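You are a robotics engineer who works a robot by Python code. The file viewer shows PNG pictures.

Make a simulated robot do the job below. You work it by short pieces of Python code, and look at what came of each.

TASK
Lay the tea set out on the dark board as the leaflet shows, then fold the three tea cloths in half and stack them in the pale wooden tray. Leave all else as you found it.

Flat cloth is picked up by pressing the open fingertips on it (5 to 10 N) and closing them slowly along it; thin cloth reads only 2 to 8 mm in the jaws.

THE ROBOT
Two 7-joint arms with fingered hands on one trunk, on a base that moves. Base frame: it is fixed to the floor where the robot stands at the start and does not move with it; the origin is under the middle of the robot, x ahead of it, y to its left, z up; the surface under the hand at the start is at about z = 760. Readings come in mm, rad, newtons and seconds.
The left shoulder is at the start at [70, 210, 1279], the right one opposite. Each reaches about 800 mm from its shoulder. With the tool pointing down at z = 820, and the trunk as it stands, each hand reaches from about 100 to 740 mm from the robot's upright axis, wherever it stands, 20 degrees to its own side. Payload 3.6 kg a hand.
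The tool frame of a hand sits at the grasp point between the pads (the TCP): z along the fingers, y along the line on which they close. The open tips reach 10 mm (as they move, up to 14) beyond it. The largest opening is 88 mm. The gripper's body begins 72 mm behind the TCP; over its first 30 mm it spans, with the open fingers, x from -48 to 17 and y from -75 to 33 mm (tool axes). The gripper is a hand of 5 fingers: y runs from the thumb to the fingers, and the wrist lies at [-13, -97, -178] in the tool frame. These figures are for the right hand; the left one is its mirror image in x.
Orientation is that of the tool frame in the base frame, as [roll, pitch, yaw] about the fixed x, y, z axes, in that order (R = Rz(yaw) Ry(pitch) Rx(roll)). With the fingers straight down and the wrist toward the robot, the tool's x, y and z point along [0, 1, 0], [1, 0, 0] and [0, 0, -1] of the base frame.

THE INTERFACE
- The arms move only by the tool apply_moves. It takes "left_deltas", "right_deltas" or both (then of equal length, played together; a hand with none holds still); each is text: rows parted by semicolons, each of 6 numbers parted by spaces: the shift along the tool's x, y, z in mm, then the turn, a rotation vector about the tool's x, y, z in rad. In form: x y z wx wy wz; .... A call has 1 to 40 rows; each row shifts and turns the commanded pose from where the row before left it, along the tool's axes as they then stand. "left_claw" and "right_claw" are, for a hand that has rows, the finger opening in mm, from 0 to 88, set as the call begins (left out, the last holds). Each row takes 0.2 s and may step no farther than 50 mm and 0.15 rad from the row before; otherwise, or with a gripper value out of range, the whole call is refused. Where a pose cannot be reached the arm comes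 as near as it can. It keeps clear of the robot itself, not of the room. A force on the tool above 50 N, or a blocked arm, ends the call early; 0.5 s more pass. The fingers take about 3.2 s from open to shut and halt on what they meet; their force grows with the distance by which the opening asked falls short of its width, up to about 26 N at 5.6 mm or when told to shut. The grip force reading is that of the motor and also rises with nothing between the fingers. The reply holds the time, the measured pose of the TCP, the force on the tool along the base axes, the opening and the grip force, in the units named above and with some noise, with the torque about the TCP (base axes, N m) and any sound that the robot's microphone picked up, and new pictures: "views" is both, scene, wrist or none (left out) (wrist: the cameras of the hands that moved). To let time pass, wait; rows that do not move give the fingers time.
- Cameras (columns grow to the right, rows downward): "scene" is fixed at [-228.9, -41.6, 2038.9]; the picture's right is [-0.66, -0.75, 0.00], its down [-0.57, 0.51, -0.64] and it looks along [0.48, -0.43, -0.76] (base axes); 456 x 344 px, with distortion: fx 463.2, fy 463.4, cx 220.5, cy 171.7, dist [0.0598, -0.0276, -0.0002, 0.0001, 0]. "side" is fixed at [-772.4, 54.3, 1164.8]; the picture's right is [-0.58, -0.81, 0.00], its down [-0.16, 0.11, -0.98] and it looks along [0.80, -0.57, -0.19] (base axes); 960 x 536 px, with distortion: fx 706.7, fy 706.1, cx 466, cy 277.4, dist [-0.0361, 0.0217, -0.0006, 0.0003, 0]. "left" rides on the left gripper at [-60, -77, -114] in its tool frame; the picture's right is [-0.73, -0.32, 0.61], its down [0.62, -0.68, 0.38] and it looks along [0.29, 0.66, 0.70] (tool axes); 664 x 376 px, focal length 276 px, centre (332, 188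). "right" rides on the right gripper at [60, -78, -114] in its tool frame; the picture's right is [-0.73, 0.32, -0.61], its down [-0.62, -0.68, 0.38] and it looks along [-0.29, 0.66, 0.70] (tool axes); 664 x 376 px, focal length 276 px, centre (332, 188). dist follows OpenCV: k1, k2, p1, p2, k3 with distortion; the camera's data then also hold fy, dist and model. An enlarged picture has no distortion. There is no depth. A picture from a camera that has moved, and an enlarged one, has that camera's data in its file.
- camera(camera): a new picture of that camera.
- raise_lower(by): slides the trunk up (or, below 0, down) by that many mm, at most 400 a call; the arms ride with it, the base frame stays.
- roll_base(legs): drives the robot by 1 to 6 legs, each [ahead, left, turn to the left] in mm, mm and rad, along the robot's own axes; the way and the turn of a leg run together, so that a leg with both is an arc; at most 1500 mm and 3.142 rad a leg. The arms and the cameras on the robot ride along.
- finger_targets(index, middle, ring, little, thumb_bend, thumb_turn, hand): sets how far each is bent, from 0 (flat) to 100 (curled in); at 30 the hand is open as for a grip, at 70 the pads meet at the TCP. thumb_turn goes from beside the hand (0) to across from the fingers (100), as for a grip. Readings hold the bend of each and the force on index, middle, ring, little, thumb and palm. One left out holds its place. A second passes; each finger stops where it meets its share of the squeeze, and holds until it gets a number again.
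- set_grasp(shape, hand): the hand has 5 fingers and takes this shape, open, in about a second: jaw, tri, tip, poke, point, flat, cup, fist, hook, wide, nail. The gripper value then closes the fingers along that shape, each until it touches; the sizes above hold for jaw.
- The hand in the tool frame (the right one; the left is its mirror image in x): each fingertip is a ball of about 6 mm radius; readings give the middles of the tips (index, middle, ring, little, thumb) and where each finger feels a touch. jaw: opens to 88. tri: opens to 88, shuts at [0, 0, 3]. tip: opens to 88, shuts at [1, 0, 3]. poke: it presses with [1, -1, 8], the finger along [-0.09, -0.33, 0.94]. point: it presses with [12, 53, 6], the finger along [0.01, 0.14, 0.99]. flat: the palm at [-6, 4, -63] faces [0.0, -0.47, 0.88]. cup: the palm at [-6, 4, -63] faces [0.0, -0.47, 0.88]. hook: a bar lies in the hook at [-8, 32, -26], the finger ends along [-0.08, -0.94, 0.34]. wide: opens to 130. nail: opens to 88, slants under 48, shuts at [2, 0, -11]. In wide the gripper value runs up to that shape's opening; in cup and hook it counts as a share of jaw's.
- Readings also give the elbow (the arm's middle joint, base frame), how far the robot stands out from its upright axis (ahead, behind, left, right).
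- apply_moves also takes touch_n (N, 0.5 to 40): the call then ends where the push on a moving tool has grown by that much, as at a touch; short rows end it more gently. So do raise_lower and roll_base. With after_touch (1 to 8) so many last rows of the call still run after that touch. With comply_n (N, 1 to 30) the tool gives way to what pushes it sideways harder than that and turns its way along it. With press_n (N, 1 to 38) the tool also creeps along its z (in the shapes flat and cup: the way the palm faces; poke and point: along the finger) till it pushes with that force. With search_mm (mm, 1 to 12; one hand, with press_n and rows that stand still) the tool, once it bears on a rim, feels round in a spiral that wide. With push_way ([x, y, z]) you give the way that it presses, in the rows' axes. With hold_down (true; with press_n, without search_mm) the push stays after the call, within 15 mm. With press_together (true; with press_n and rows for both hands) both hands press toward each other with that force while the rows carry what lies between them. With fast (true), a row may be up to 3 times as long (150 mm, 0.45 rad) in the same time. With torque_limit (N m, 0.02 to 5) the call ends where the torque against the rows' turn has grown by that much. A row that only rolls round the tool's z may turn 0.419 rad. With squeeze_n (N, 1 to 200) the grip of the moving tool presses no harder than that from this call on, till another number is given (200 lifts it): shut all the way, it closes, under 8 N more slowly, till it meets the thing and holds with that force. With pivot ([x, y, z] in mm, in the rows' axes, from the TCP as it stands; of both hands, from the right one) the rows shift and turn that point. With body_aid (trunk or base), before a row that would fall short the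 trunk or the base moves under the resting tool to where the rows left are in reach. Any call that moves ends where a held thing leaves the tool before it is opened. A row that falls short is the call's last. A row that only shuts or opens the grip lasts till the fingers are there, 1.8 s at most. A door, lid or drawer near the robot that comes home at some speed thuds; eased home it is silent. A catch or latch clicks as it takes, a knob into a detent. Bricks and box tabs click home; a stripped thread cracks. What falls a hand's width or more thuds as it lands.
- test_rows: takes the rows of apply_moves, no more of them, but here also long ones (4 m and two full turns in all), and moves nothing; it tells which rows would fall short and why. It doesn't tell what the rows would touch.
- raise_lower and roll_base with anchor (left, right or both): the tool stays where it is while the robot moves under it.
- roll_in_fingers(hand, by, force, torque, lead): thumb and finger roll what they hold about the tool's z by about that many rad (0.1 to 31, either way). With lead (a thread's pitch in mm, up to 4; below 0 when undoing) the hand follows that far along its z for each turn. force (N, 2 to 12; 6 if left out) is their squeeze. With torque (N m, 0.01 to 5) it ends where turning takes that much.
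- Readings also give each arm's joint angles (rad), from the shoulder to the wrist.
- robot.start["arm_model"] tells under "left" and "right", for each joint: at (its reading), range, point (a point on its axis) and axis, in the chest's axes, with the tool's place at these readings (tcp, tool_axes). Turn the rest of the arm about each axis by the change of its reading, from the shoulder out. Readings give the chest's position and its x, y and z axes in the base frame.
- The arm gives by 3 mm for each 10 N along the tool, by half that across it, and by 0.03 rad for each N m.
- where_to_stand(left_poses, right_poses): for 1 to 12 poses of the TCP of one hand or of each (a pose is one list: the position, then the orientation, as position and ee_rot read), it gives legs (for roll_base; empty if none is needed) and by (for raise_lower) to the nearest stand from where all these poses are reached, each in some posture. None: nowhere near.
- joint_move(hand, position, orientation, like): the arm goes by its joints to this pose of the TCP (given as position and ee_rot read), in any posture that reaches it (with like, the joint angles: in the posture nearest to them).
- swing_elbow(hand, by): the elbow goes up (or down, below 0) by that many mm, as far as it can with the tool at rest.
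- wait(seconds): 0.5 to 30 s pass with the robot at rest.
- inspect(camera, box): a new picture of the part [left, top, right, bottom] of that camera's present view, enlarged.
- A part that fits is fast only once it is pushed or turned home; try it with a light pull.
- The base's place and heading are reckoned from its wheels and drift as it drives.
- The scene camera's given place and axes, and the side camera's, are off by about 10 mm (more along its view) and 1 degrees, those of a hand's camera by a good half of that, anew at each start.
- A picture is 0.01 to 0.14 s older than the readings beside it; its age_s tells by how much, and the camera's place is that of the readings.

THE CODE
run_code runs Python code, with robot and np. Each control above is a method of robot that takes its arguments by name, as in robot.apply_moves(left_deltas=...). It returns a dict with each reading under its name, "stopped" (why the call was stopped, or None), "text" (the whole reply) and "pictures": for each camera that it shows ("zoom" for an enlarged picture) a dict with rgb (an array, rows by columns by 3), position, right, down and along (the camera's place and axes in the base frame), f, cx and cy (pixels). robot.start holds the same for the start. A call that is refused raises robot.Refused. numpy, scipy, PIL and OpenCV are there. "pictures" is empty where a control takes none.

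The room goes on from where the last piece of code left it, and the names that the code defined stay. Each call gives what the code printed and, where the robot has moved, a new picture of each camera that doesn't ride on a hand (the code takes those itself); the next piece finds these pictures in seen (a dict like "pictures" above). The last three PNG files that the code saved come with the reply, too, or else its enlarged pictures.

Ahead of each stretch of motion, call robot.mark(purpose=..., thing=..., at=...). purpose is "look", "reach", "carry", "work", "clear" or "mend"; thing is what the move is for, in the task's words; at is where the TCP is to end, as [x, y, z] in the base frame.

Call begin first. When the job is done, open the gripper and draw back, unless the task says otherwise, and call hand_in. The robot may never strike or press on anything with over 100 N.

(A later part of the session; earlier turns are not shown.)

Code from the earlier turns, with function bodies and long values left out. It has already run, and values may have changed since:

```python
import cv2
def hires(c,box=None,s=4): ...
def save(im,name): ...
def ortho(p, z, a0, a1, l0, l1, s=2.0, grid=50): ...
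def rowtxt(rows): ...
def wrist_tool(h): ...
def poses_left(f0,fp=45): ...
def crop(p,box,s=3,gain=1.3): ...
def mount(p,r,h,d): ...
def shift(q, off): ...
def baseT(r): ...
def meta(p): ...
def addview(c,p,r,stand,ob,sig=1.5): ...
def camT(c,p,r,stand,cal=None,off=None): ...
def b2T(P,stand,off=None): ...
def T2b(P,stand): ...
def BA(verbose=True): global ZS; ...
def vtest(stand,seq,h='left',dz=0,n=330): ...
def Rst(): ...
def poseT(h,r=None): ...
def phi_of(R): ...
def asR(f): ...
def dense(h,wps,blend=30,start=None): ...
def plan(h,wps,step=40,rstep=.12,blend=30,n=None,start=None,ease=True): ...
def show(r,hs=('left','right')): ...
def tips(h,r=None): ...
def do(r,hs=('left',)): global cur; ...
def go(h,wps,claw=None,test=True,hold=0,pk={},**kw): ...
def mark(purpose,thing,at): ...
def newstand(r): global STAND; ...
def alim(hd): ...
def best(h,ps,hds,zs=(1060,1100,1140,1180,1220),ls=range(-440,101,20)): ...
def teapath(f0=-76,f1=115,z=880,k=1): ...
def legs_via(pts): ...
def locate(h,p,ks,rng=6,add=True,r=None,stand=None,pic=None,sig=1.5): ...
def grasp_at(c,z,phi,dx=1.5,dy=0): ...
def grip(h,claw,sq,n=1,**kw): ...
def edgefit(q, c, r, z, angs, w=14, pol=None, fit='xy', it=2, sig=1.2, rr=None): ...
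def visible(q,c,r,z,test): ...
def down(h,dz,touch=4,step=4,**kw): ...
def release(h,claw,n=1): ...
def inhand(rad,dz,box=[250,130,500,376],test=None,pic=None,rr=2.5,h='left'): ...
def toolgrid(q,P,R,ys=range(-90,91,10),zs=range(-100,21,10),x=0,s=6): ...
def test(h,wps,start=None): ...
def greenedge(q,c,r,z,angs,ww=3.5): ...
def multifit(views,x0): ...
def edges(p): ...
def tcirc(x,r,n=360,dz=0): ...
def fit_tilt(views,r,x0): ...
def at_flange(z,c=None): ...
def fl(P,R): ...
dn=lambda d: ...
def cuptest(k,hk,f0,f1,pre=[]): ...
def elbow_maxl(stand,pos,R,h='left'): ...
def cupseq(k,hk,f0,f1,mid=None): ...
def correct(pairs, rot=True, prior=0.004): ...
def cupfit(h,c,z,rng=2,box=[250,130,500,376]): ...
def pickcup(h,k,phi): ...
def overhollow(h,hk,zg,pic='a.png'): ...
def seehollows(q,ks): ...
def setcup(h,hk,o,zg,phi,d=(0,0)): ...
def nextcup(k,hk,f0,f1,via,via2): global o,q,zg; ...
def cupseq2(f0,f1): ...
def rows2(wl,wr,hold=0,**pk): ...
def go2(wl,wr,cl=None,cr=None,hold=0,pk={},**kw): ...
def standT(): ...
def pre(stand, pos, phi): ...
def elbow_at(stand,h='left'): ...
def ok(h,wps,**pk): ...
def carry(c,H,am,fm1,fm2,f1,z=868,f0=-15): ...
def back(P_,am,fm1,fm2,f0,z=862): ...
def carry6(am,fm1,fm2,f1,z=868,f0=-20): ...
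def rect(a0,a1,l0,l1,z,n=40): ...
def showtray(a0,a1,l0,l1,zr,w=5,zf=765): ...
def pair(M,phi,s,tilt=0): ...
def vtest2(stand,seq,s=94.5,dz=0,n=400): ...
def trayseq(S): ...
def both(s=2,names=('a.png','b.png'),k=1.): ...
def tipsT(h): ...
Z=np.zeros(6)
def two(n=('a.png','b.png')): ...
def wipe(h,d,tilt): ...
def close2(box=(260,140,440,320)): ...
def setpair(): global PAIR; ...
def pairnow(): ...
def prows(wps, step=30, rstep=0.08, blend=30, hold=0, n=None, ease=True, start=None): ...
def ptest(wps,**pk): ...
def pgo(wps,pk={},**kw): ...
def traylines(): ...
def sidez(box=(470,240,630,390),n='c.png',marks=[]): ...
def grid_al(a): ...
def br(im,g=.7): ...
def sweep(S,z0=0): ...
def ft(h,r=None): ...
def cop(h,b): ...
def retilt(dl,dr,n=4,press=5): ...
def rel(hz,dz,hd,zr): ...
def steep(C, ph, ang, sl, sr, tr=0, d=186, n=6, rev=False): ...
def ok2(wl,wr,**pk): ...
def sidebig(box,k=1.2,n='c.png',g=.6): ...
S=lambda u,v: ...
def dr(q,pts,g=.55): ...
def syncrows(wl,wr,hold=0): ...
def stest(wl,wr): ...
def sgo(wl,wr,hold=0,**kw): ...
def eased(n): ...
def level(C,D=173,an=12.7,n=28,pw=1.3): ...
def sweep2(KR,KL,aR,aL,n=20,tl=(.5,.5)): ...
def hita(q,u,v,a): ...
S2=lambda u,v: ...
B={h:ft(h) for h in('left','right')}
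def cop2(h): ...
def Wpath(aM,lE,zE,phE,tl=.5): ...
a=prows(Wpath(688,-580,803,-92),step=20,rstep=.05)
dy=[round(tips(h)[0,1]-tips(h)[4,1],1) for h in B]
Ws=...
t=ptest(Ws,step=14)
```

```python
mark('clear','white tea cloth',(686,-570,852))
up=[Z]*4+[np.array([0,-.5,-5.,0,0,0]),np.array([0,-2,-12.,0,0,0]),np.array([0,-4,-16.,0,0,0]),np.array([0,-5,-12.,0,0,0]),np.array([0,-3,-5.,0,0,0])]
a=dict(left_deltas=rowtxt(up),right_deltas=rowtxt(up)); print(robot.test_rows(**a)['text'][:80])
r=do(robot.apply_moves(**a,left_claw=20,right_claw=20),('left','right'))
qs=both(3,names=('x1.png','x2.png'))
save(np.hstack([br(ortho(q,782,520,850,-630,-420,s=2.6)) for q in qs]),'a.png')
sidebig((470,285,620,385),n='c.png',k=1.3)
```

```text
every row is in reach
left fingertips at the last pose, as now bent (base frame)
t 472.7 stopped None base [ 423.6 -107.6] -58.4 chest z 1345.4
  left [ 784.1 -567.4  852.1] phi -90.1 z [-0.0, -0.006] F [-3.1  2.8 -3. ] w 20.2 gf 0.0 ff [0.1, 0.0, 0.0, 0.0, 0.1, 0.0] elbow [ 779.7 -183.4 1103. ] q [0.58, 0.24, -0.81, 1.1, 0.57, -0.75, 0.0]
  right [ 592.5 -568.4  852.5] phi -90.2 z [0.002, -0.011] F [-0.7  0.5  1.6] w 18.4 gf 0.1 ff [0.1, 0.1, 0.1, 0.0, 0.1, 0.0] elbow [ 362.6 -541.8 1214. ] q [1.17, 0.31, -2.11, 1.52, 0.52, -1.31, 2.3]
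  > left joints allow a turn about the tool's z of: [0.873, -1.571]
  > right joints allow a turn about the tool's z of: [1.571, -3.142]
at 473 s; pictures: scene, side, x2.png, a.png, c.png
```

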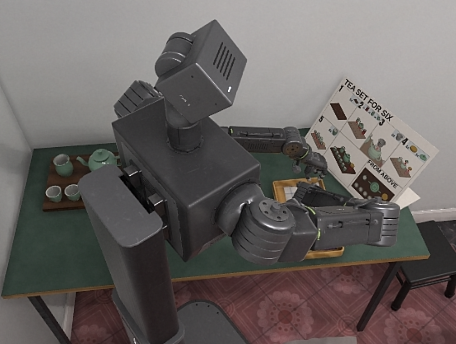

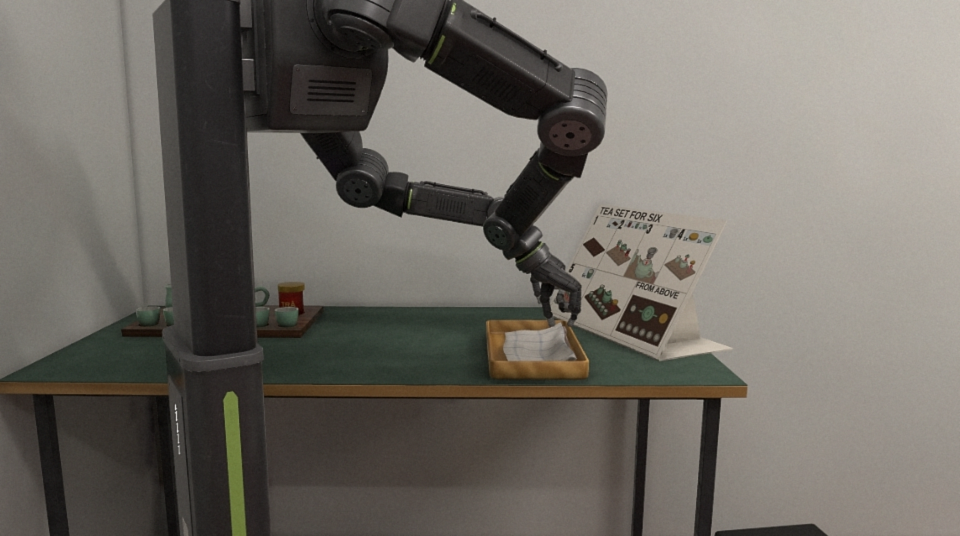

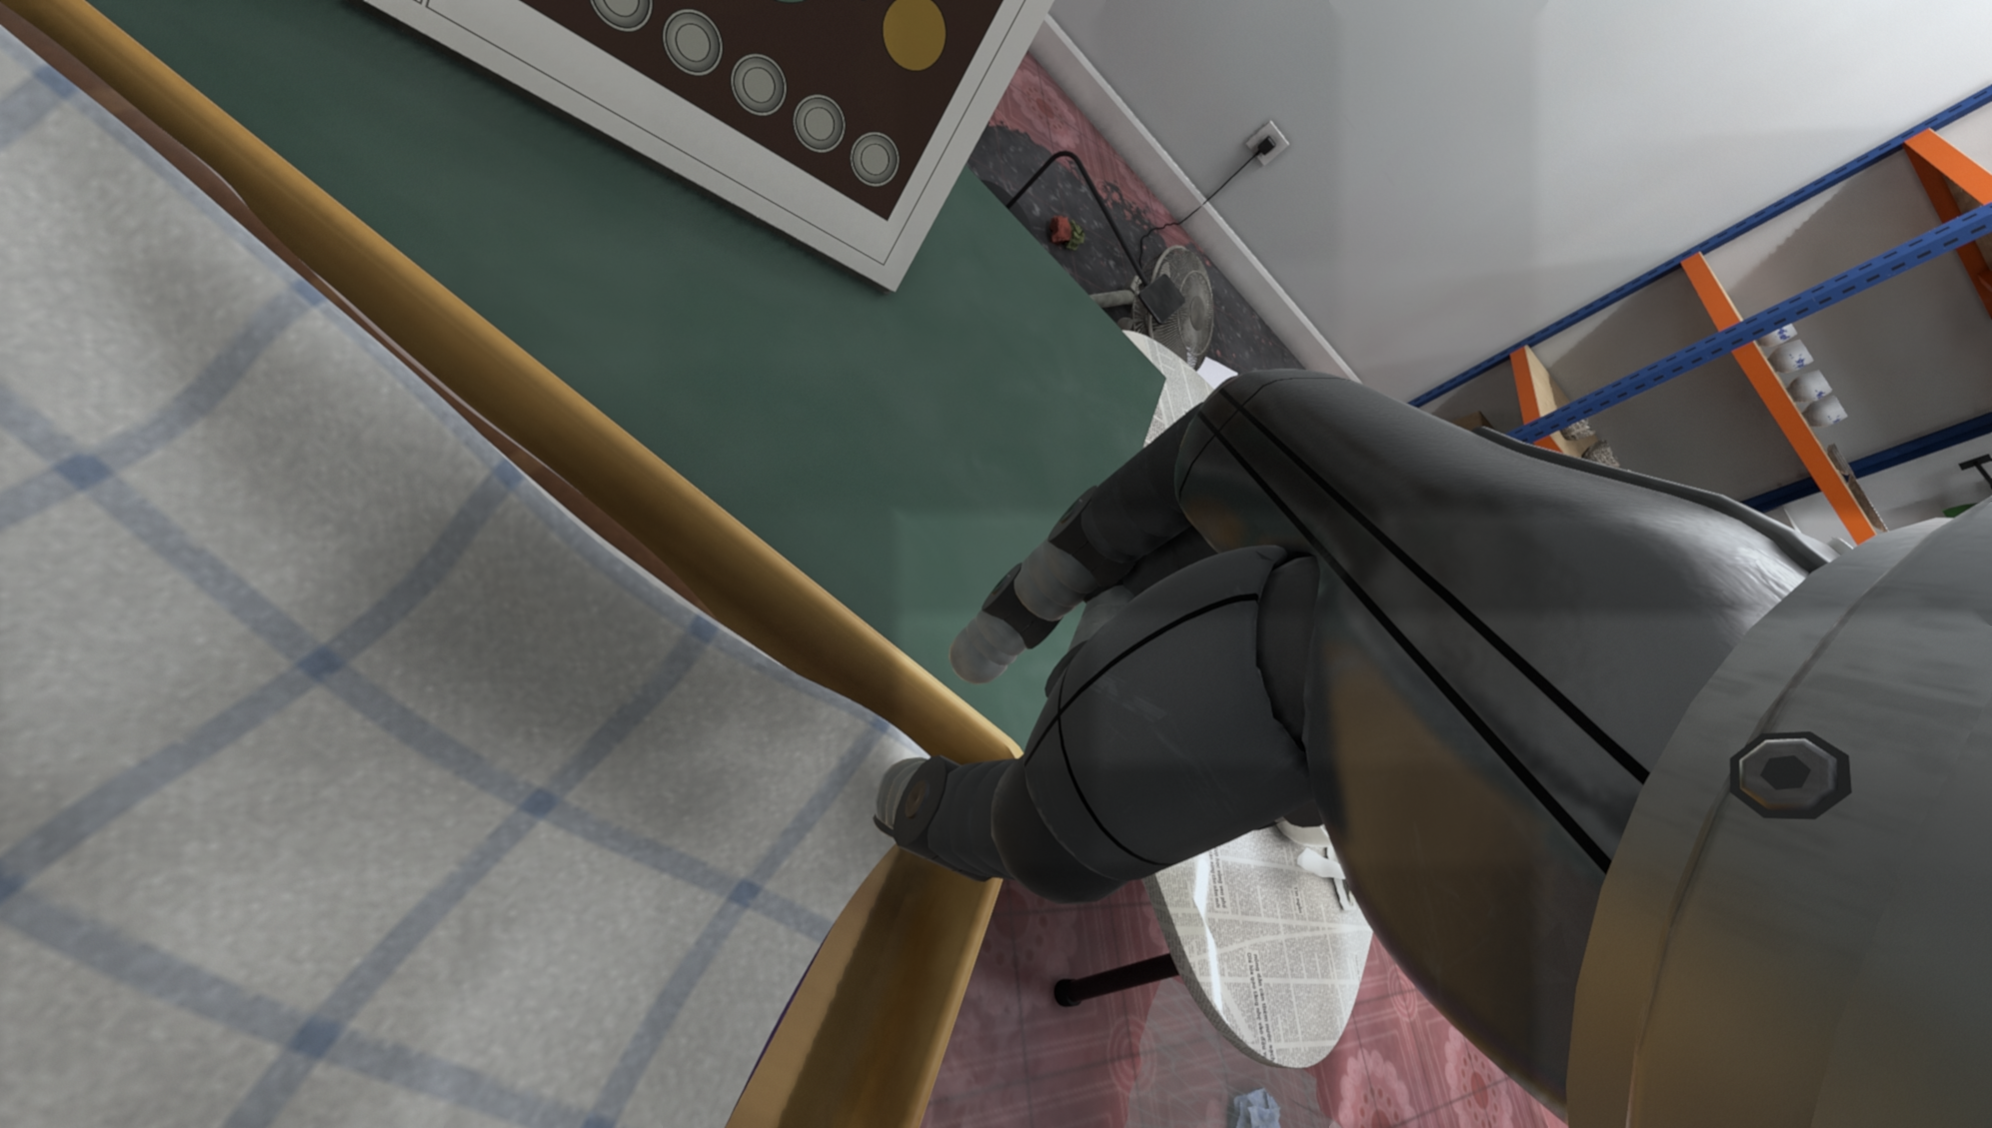

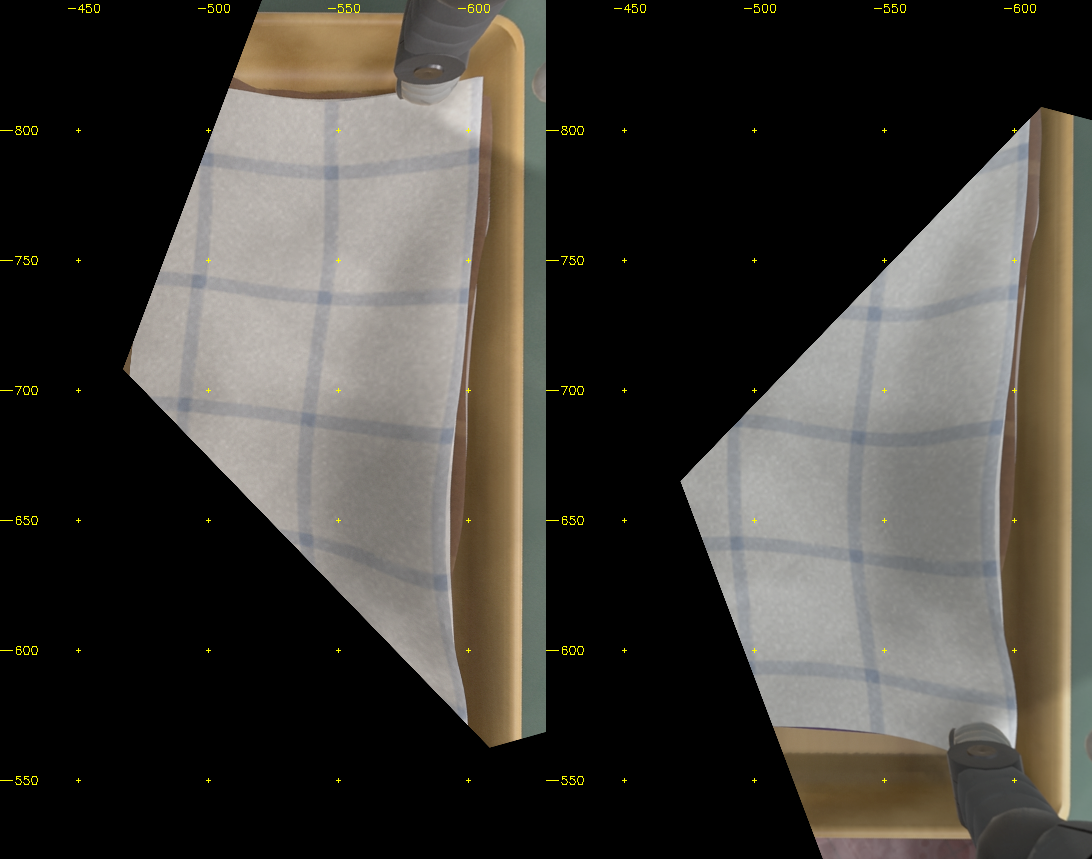

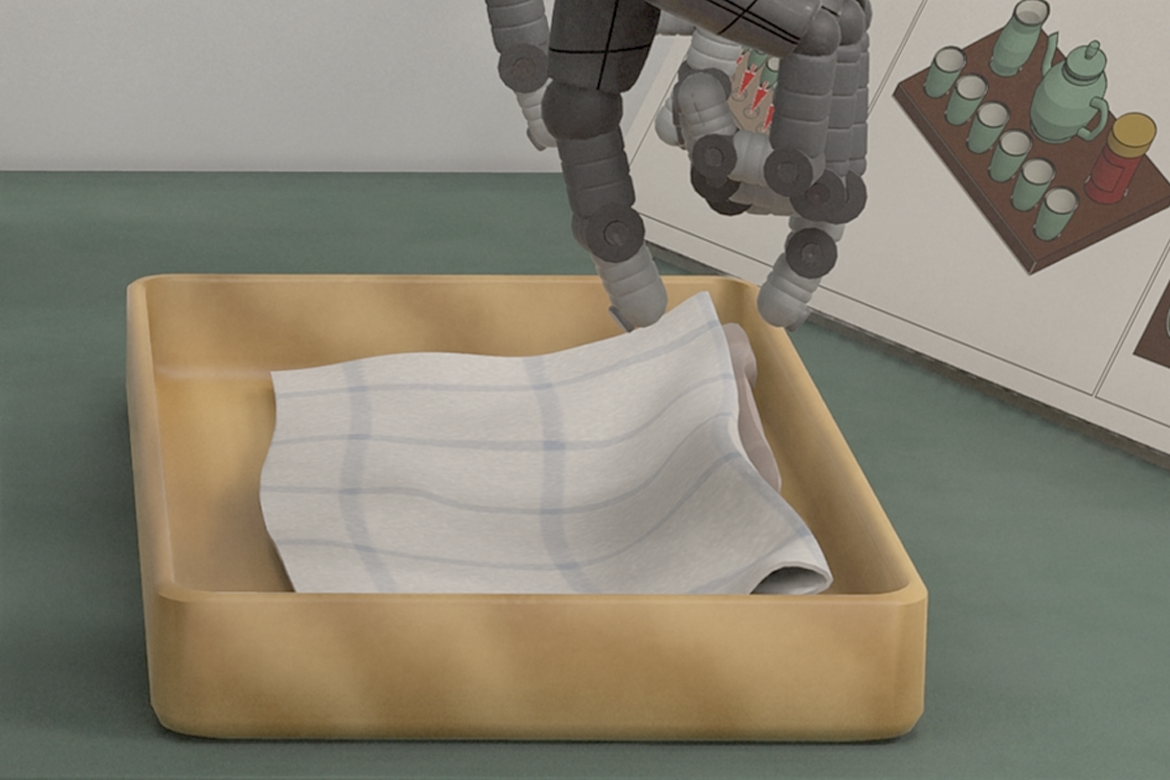

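```python
setpair()
Wf=[((655,-500,915),-75,0),((590,-400,945),-50,0)]
t=ptest(Wf); print(t)
if t.startswith('OK'):
    mark('clear','tea cloths',(590,-400,945))
    r=pgo(Wf,left_claw=88,right_claw=88)
    qs=both(3,names=('x1.png','x2.png'))
    save(np.hstack([br(ortho(q,778,520,850,-630,-420,s=2.6)) for q in qs]),'a.png')
```

```text
pair [ 688.3 -567.9  852.3] -89.7 {'s': np.float64(95.76481608607621)}
OK 11
t 476.3 stopped None base [ 423.6 -107.6] -58.4 chest z 1345.6
  left [ 663.3 -338.6  944.2] phi -49.9 z [-0.003, -0.0] F [-1.3  0.8 -2.2] w 77.5 gf 0.1 ff [0.0, 0.0, 0.1, 0.0, 0.1, 0.0] elbow [ 610.4   28.6 1051. ] q [-0.37, 0.11, -0.58, 2.29, -0.51, -1.4, 0.65]
  right [ 515.9 -461.8  944.7] phi -49.7 z [-0.004, -0.004] F [ 0.  -0.4 -0.6] w 80.5 gf 0.1 ff [0.1, 0.0, 0.1, 0.1, 0.0, 0.0] elbow [ 271.2 -575.8 1275. ] q [1.37, 0.64, -2.31, 2.29, 0.14, -1.31, 2.01]
  > left joints allow a turn about the tool's z of: [5.585, -0.175]
  > right joints allow a turn about the tool's z of: [0.698, -1.222]
pair [ 589.6 -400.2  944.5] -50.1 192.1
at 496 s; pictures: scene, side, x1.png, x2.png, a.png
```

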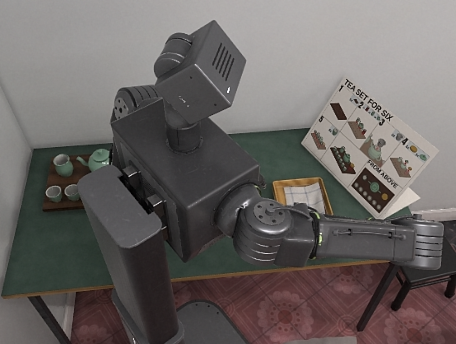

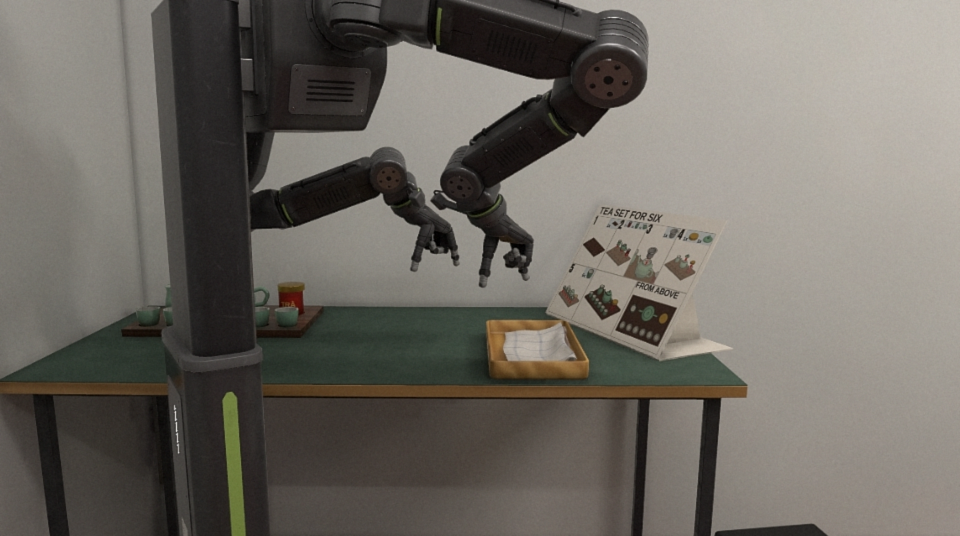

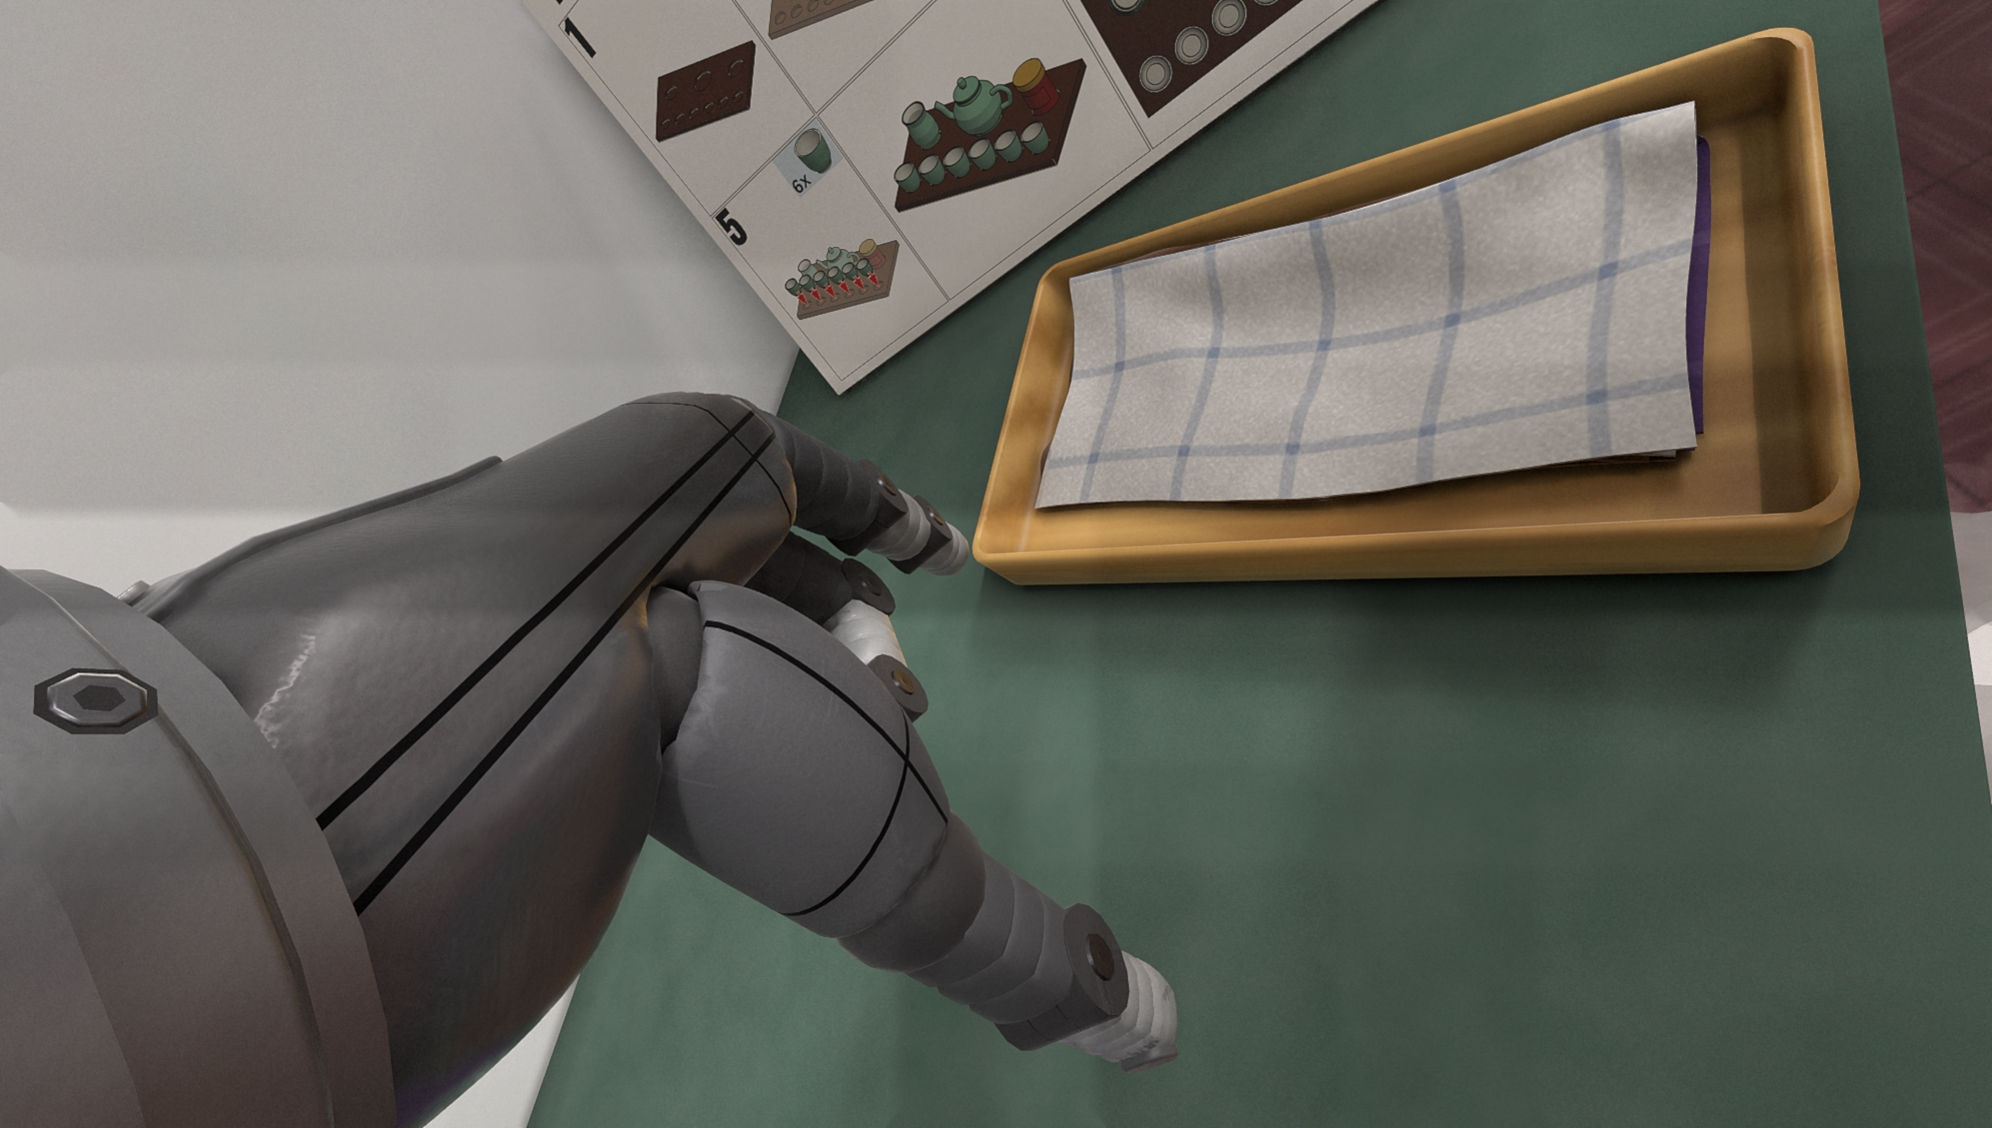

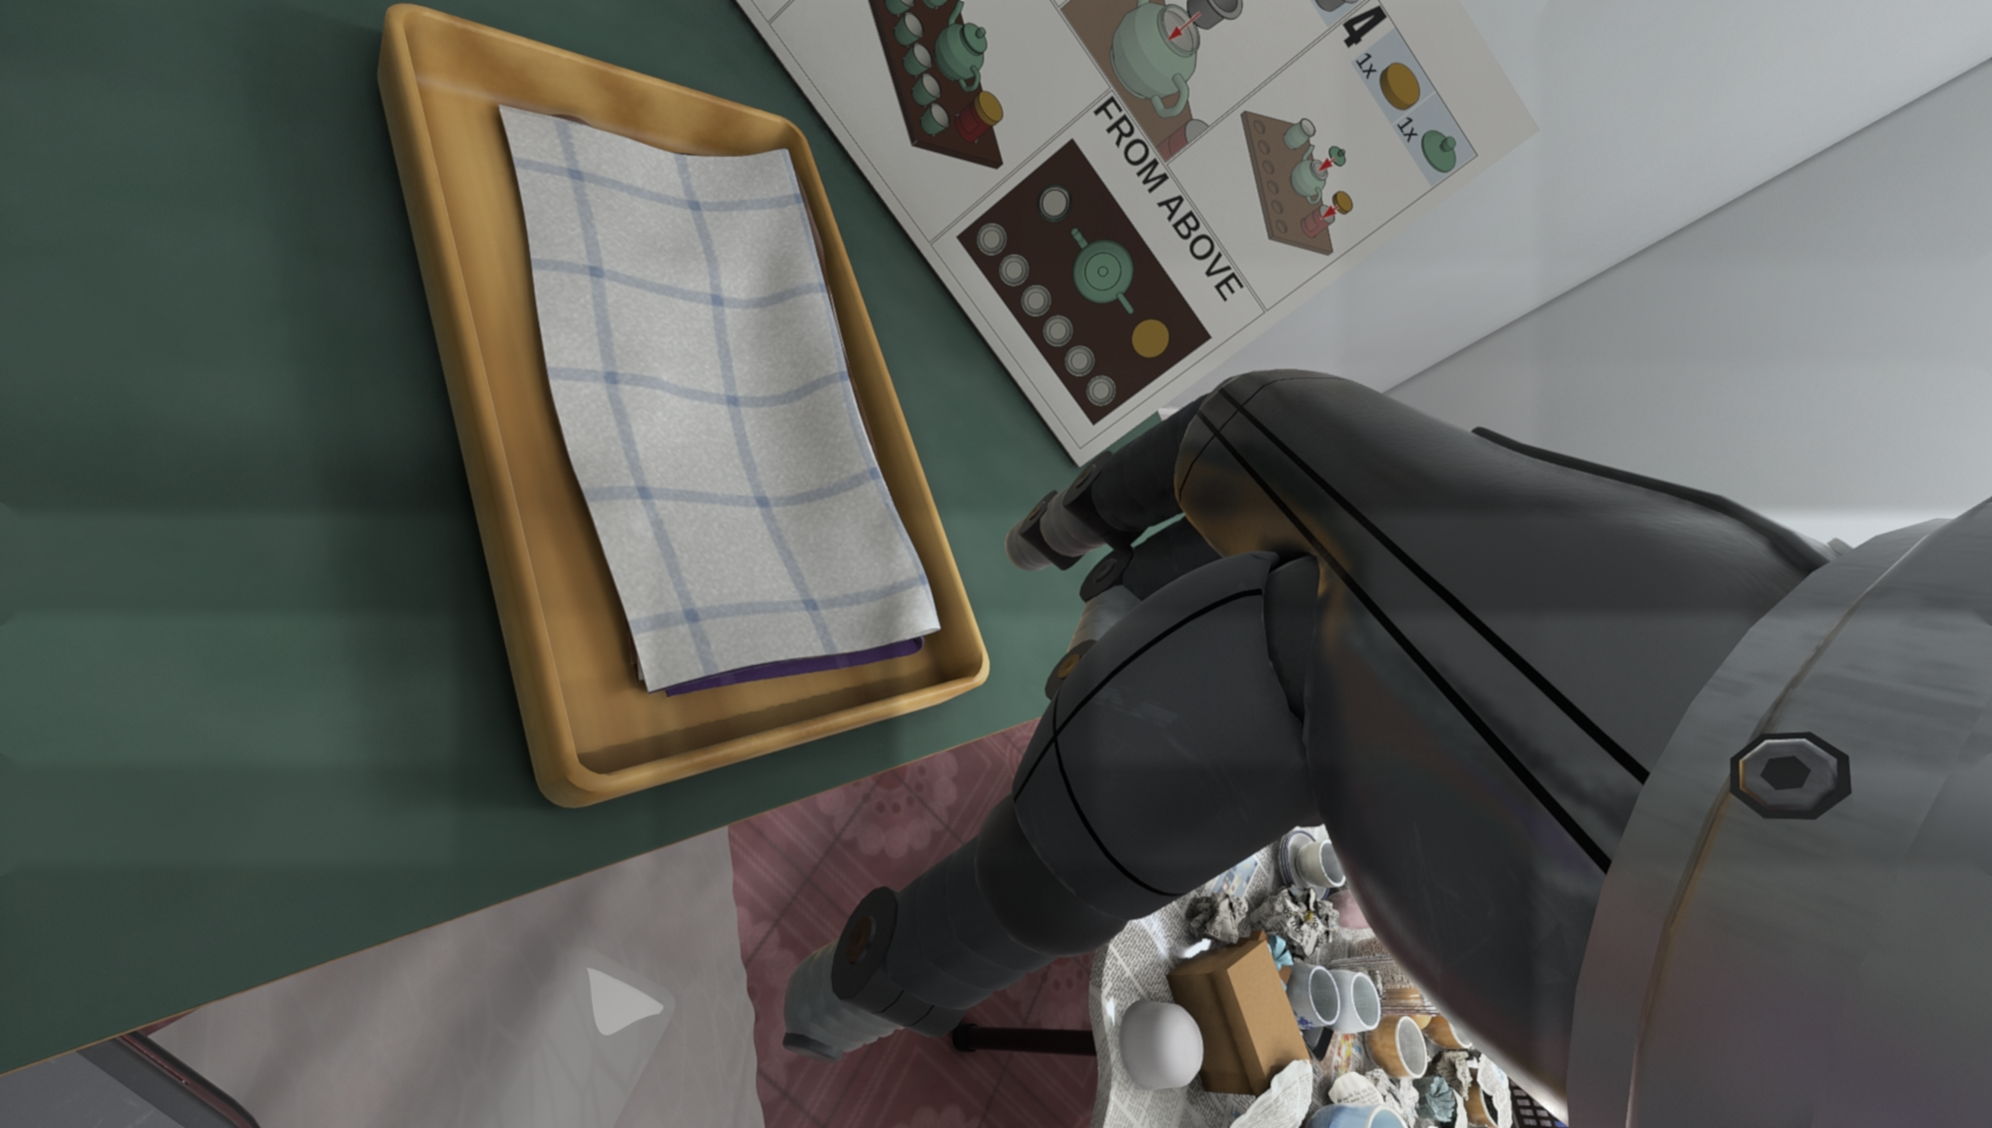

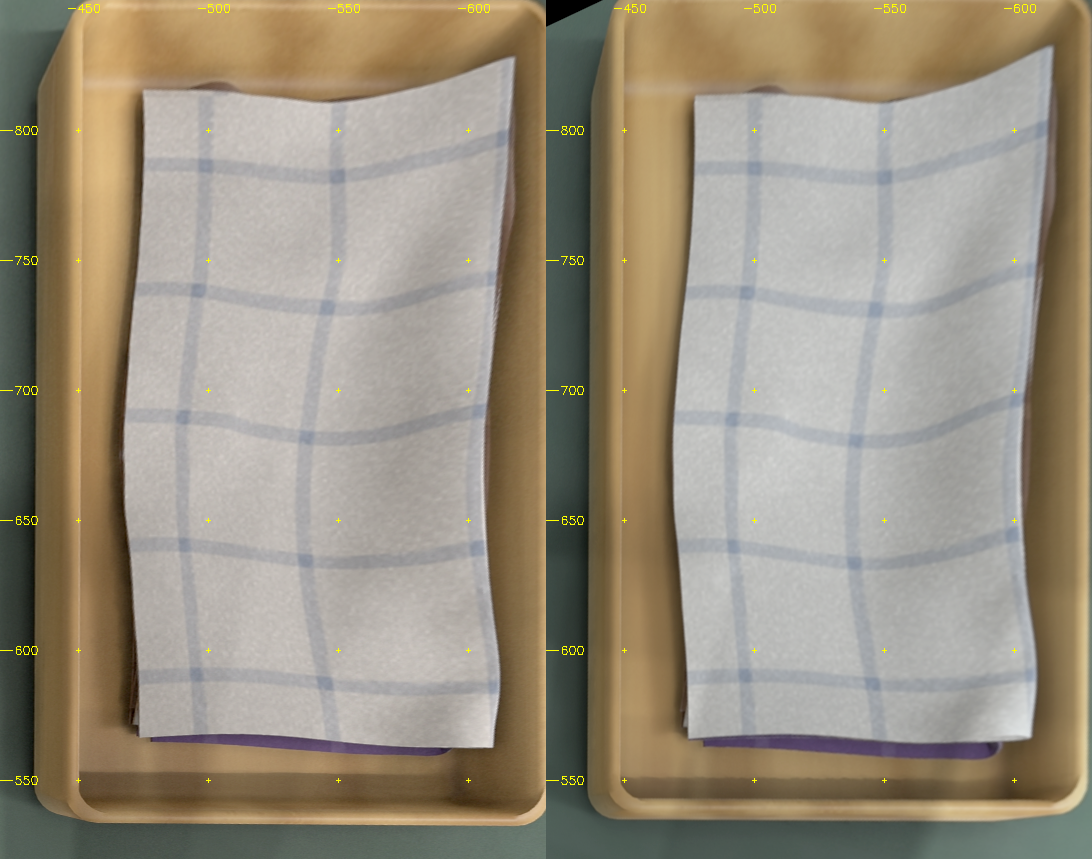

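```python
p=hires('scene',[30,135,130,225],s=6); save(cv2.resize(br(p['rgb']),None,fx=1.6,fy=1.6,interpolation=cv2.INTER_CUBIC),'a.png')
sidebig((110,265,340,350),n='b.png',k=1.)
sidebig((470,295,620,385),n='c.png',k=1.2)
```

```text
at 503 s; pictures: a.png, b.png, c.png
```

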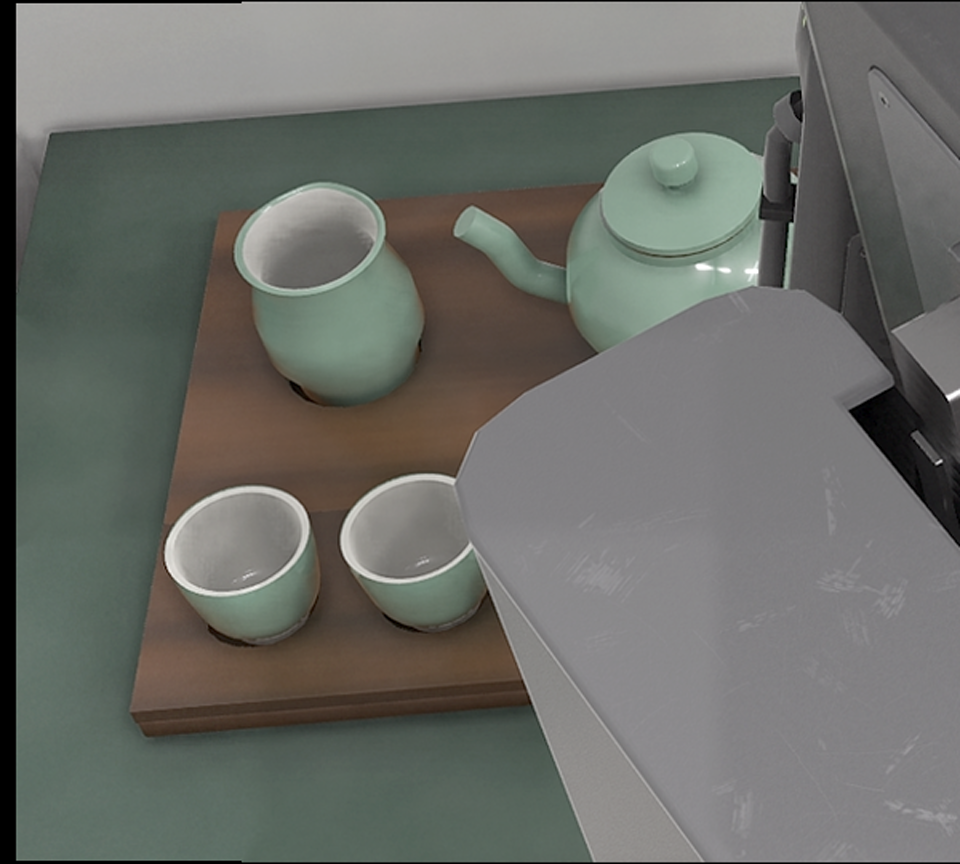

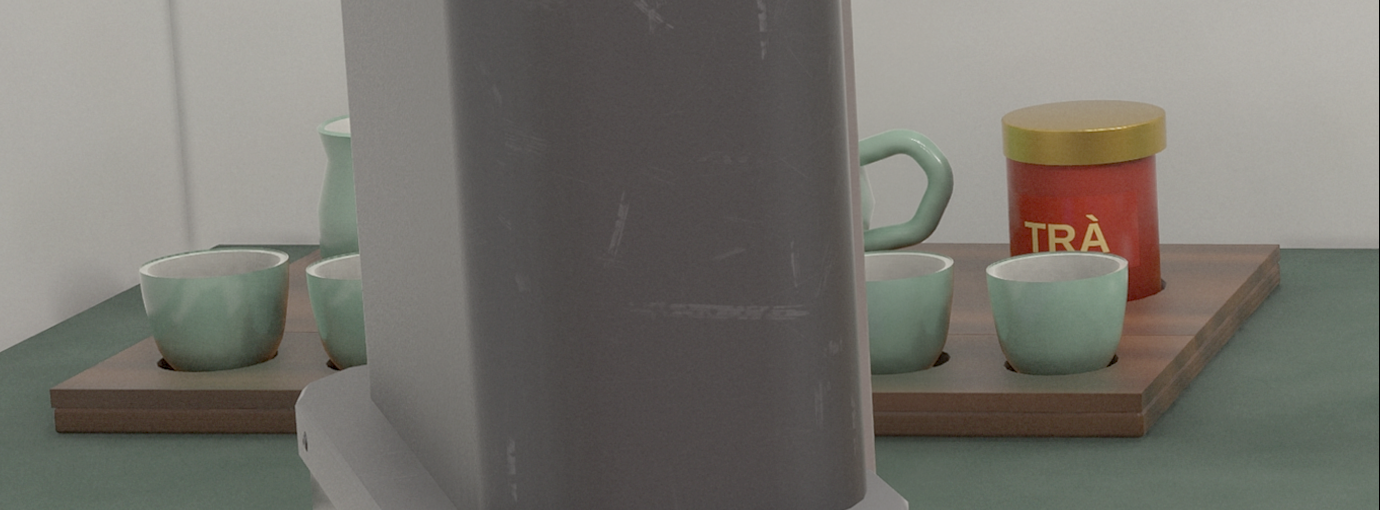

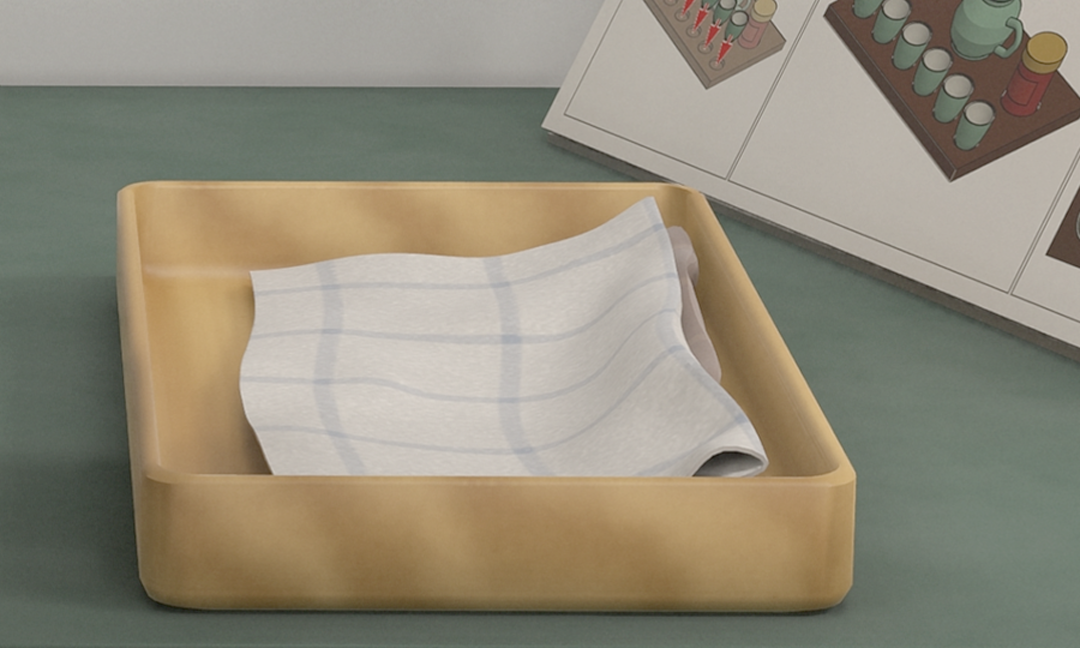

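Request:
hand_in()

```text
Handed in.
```

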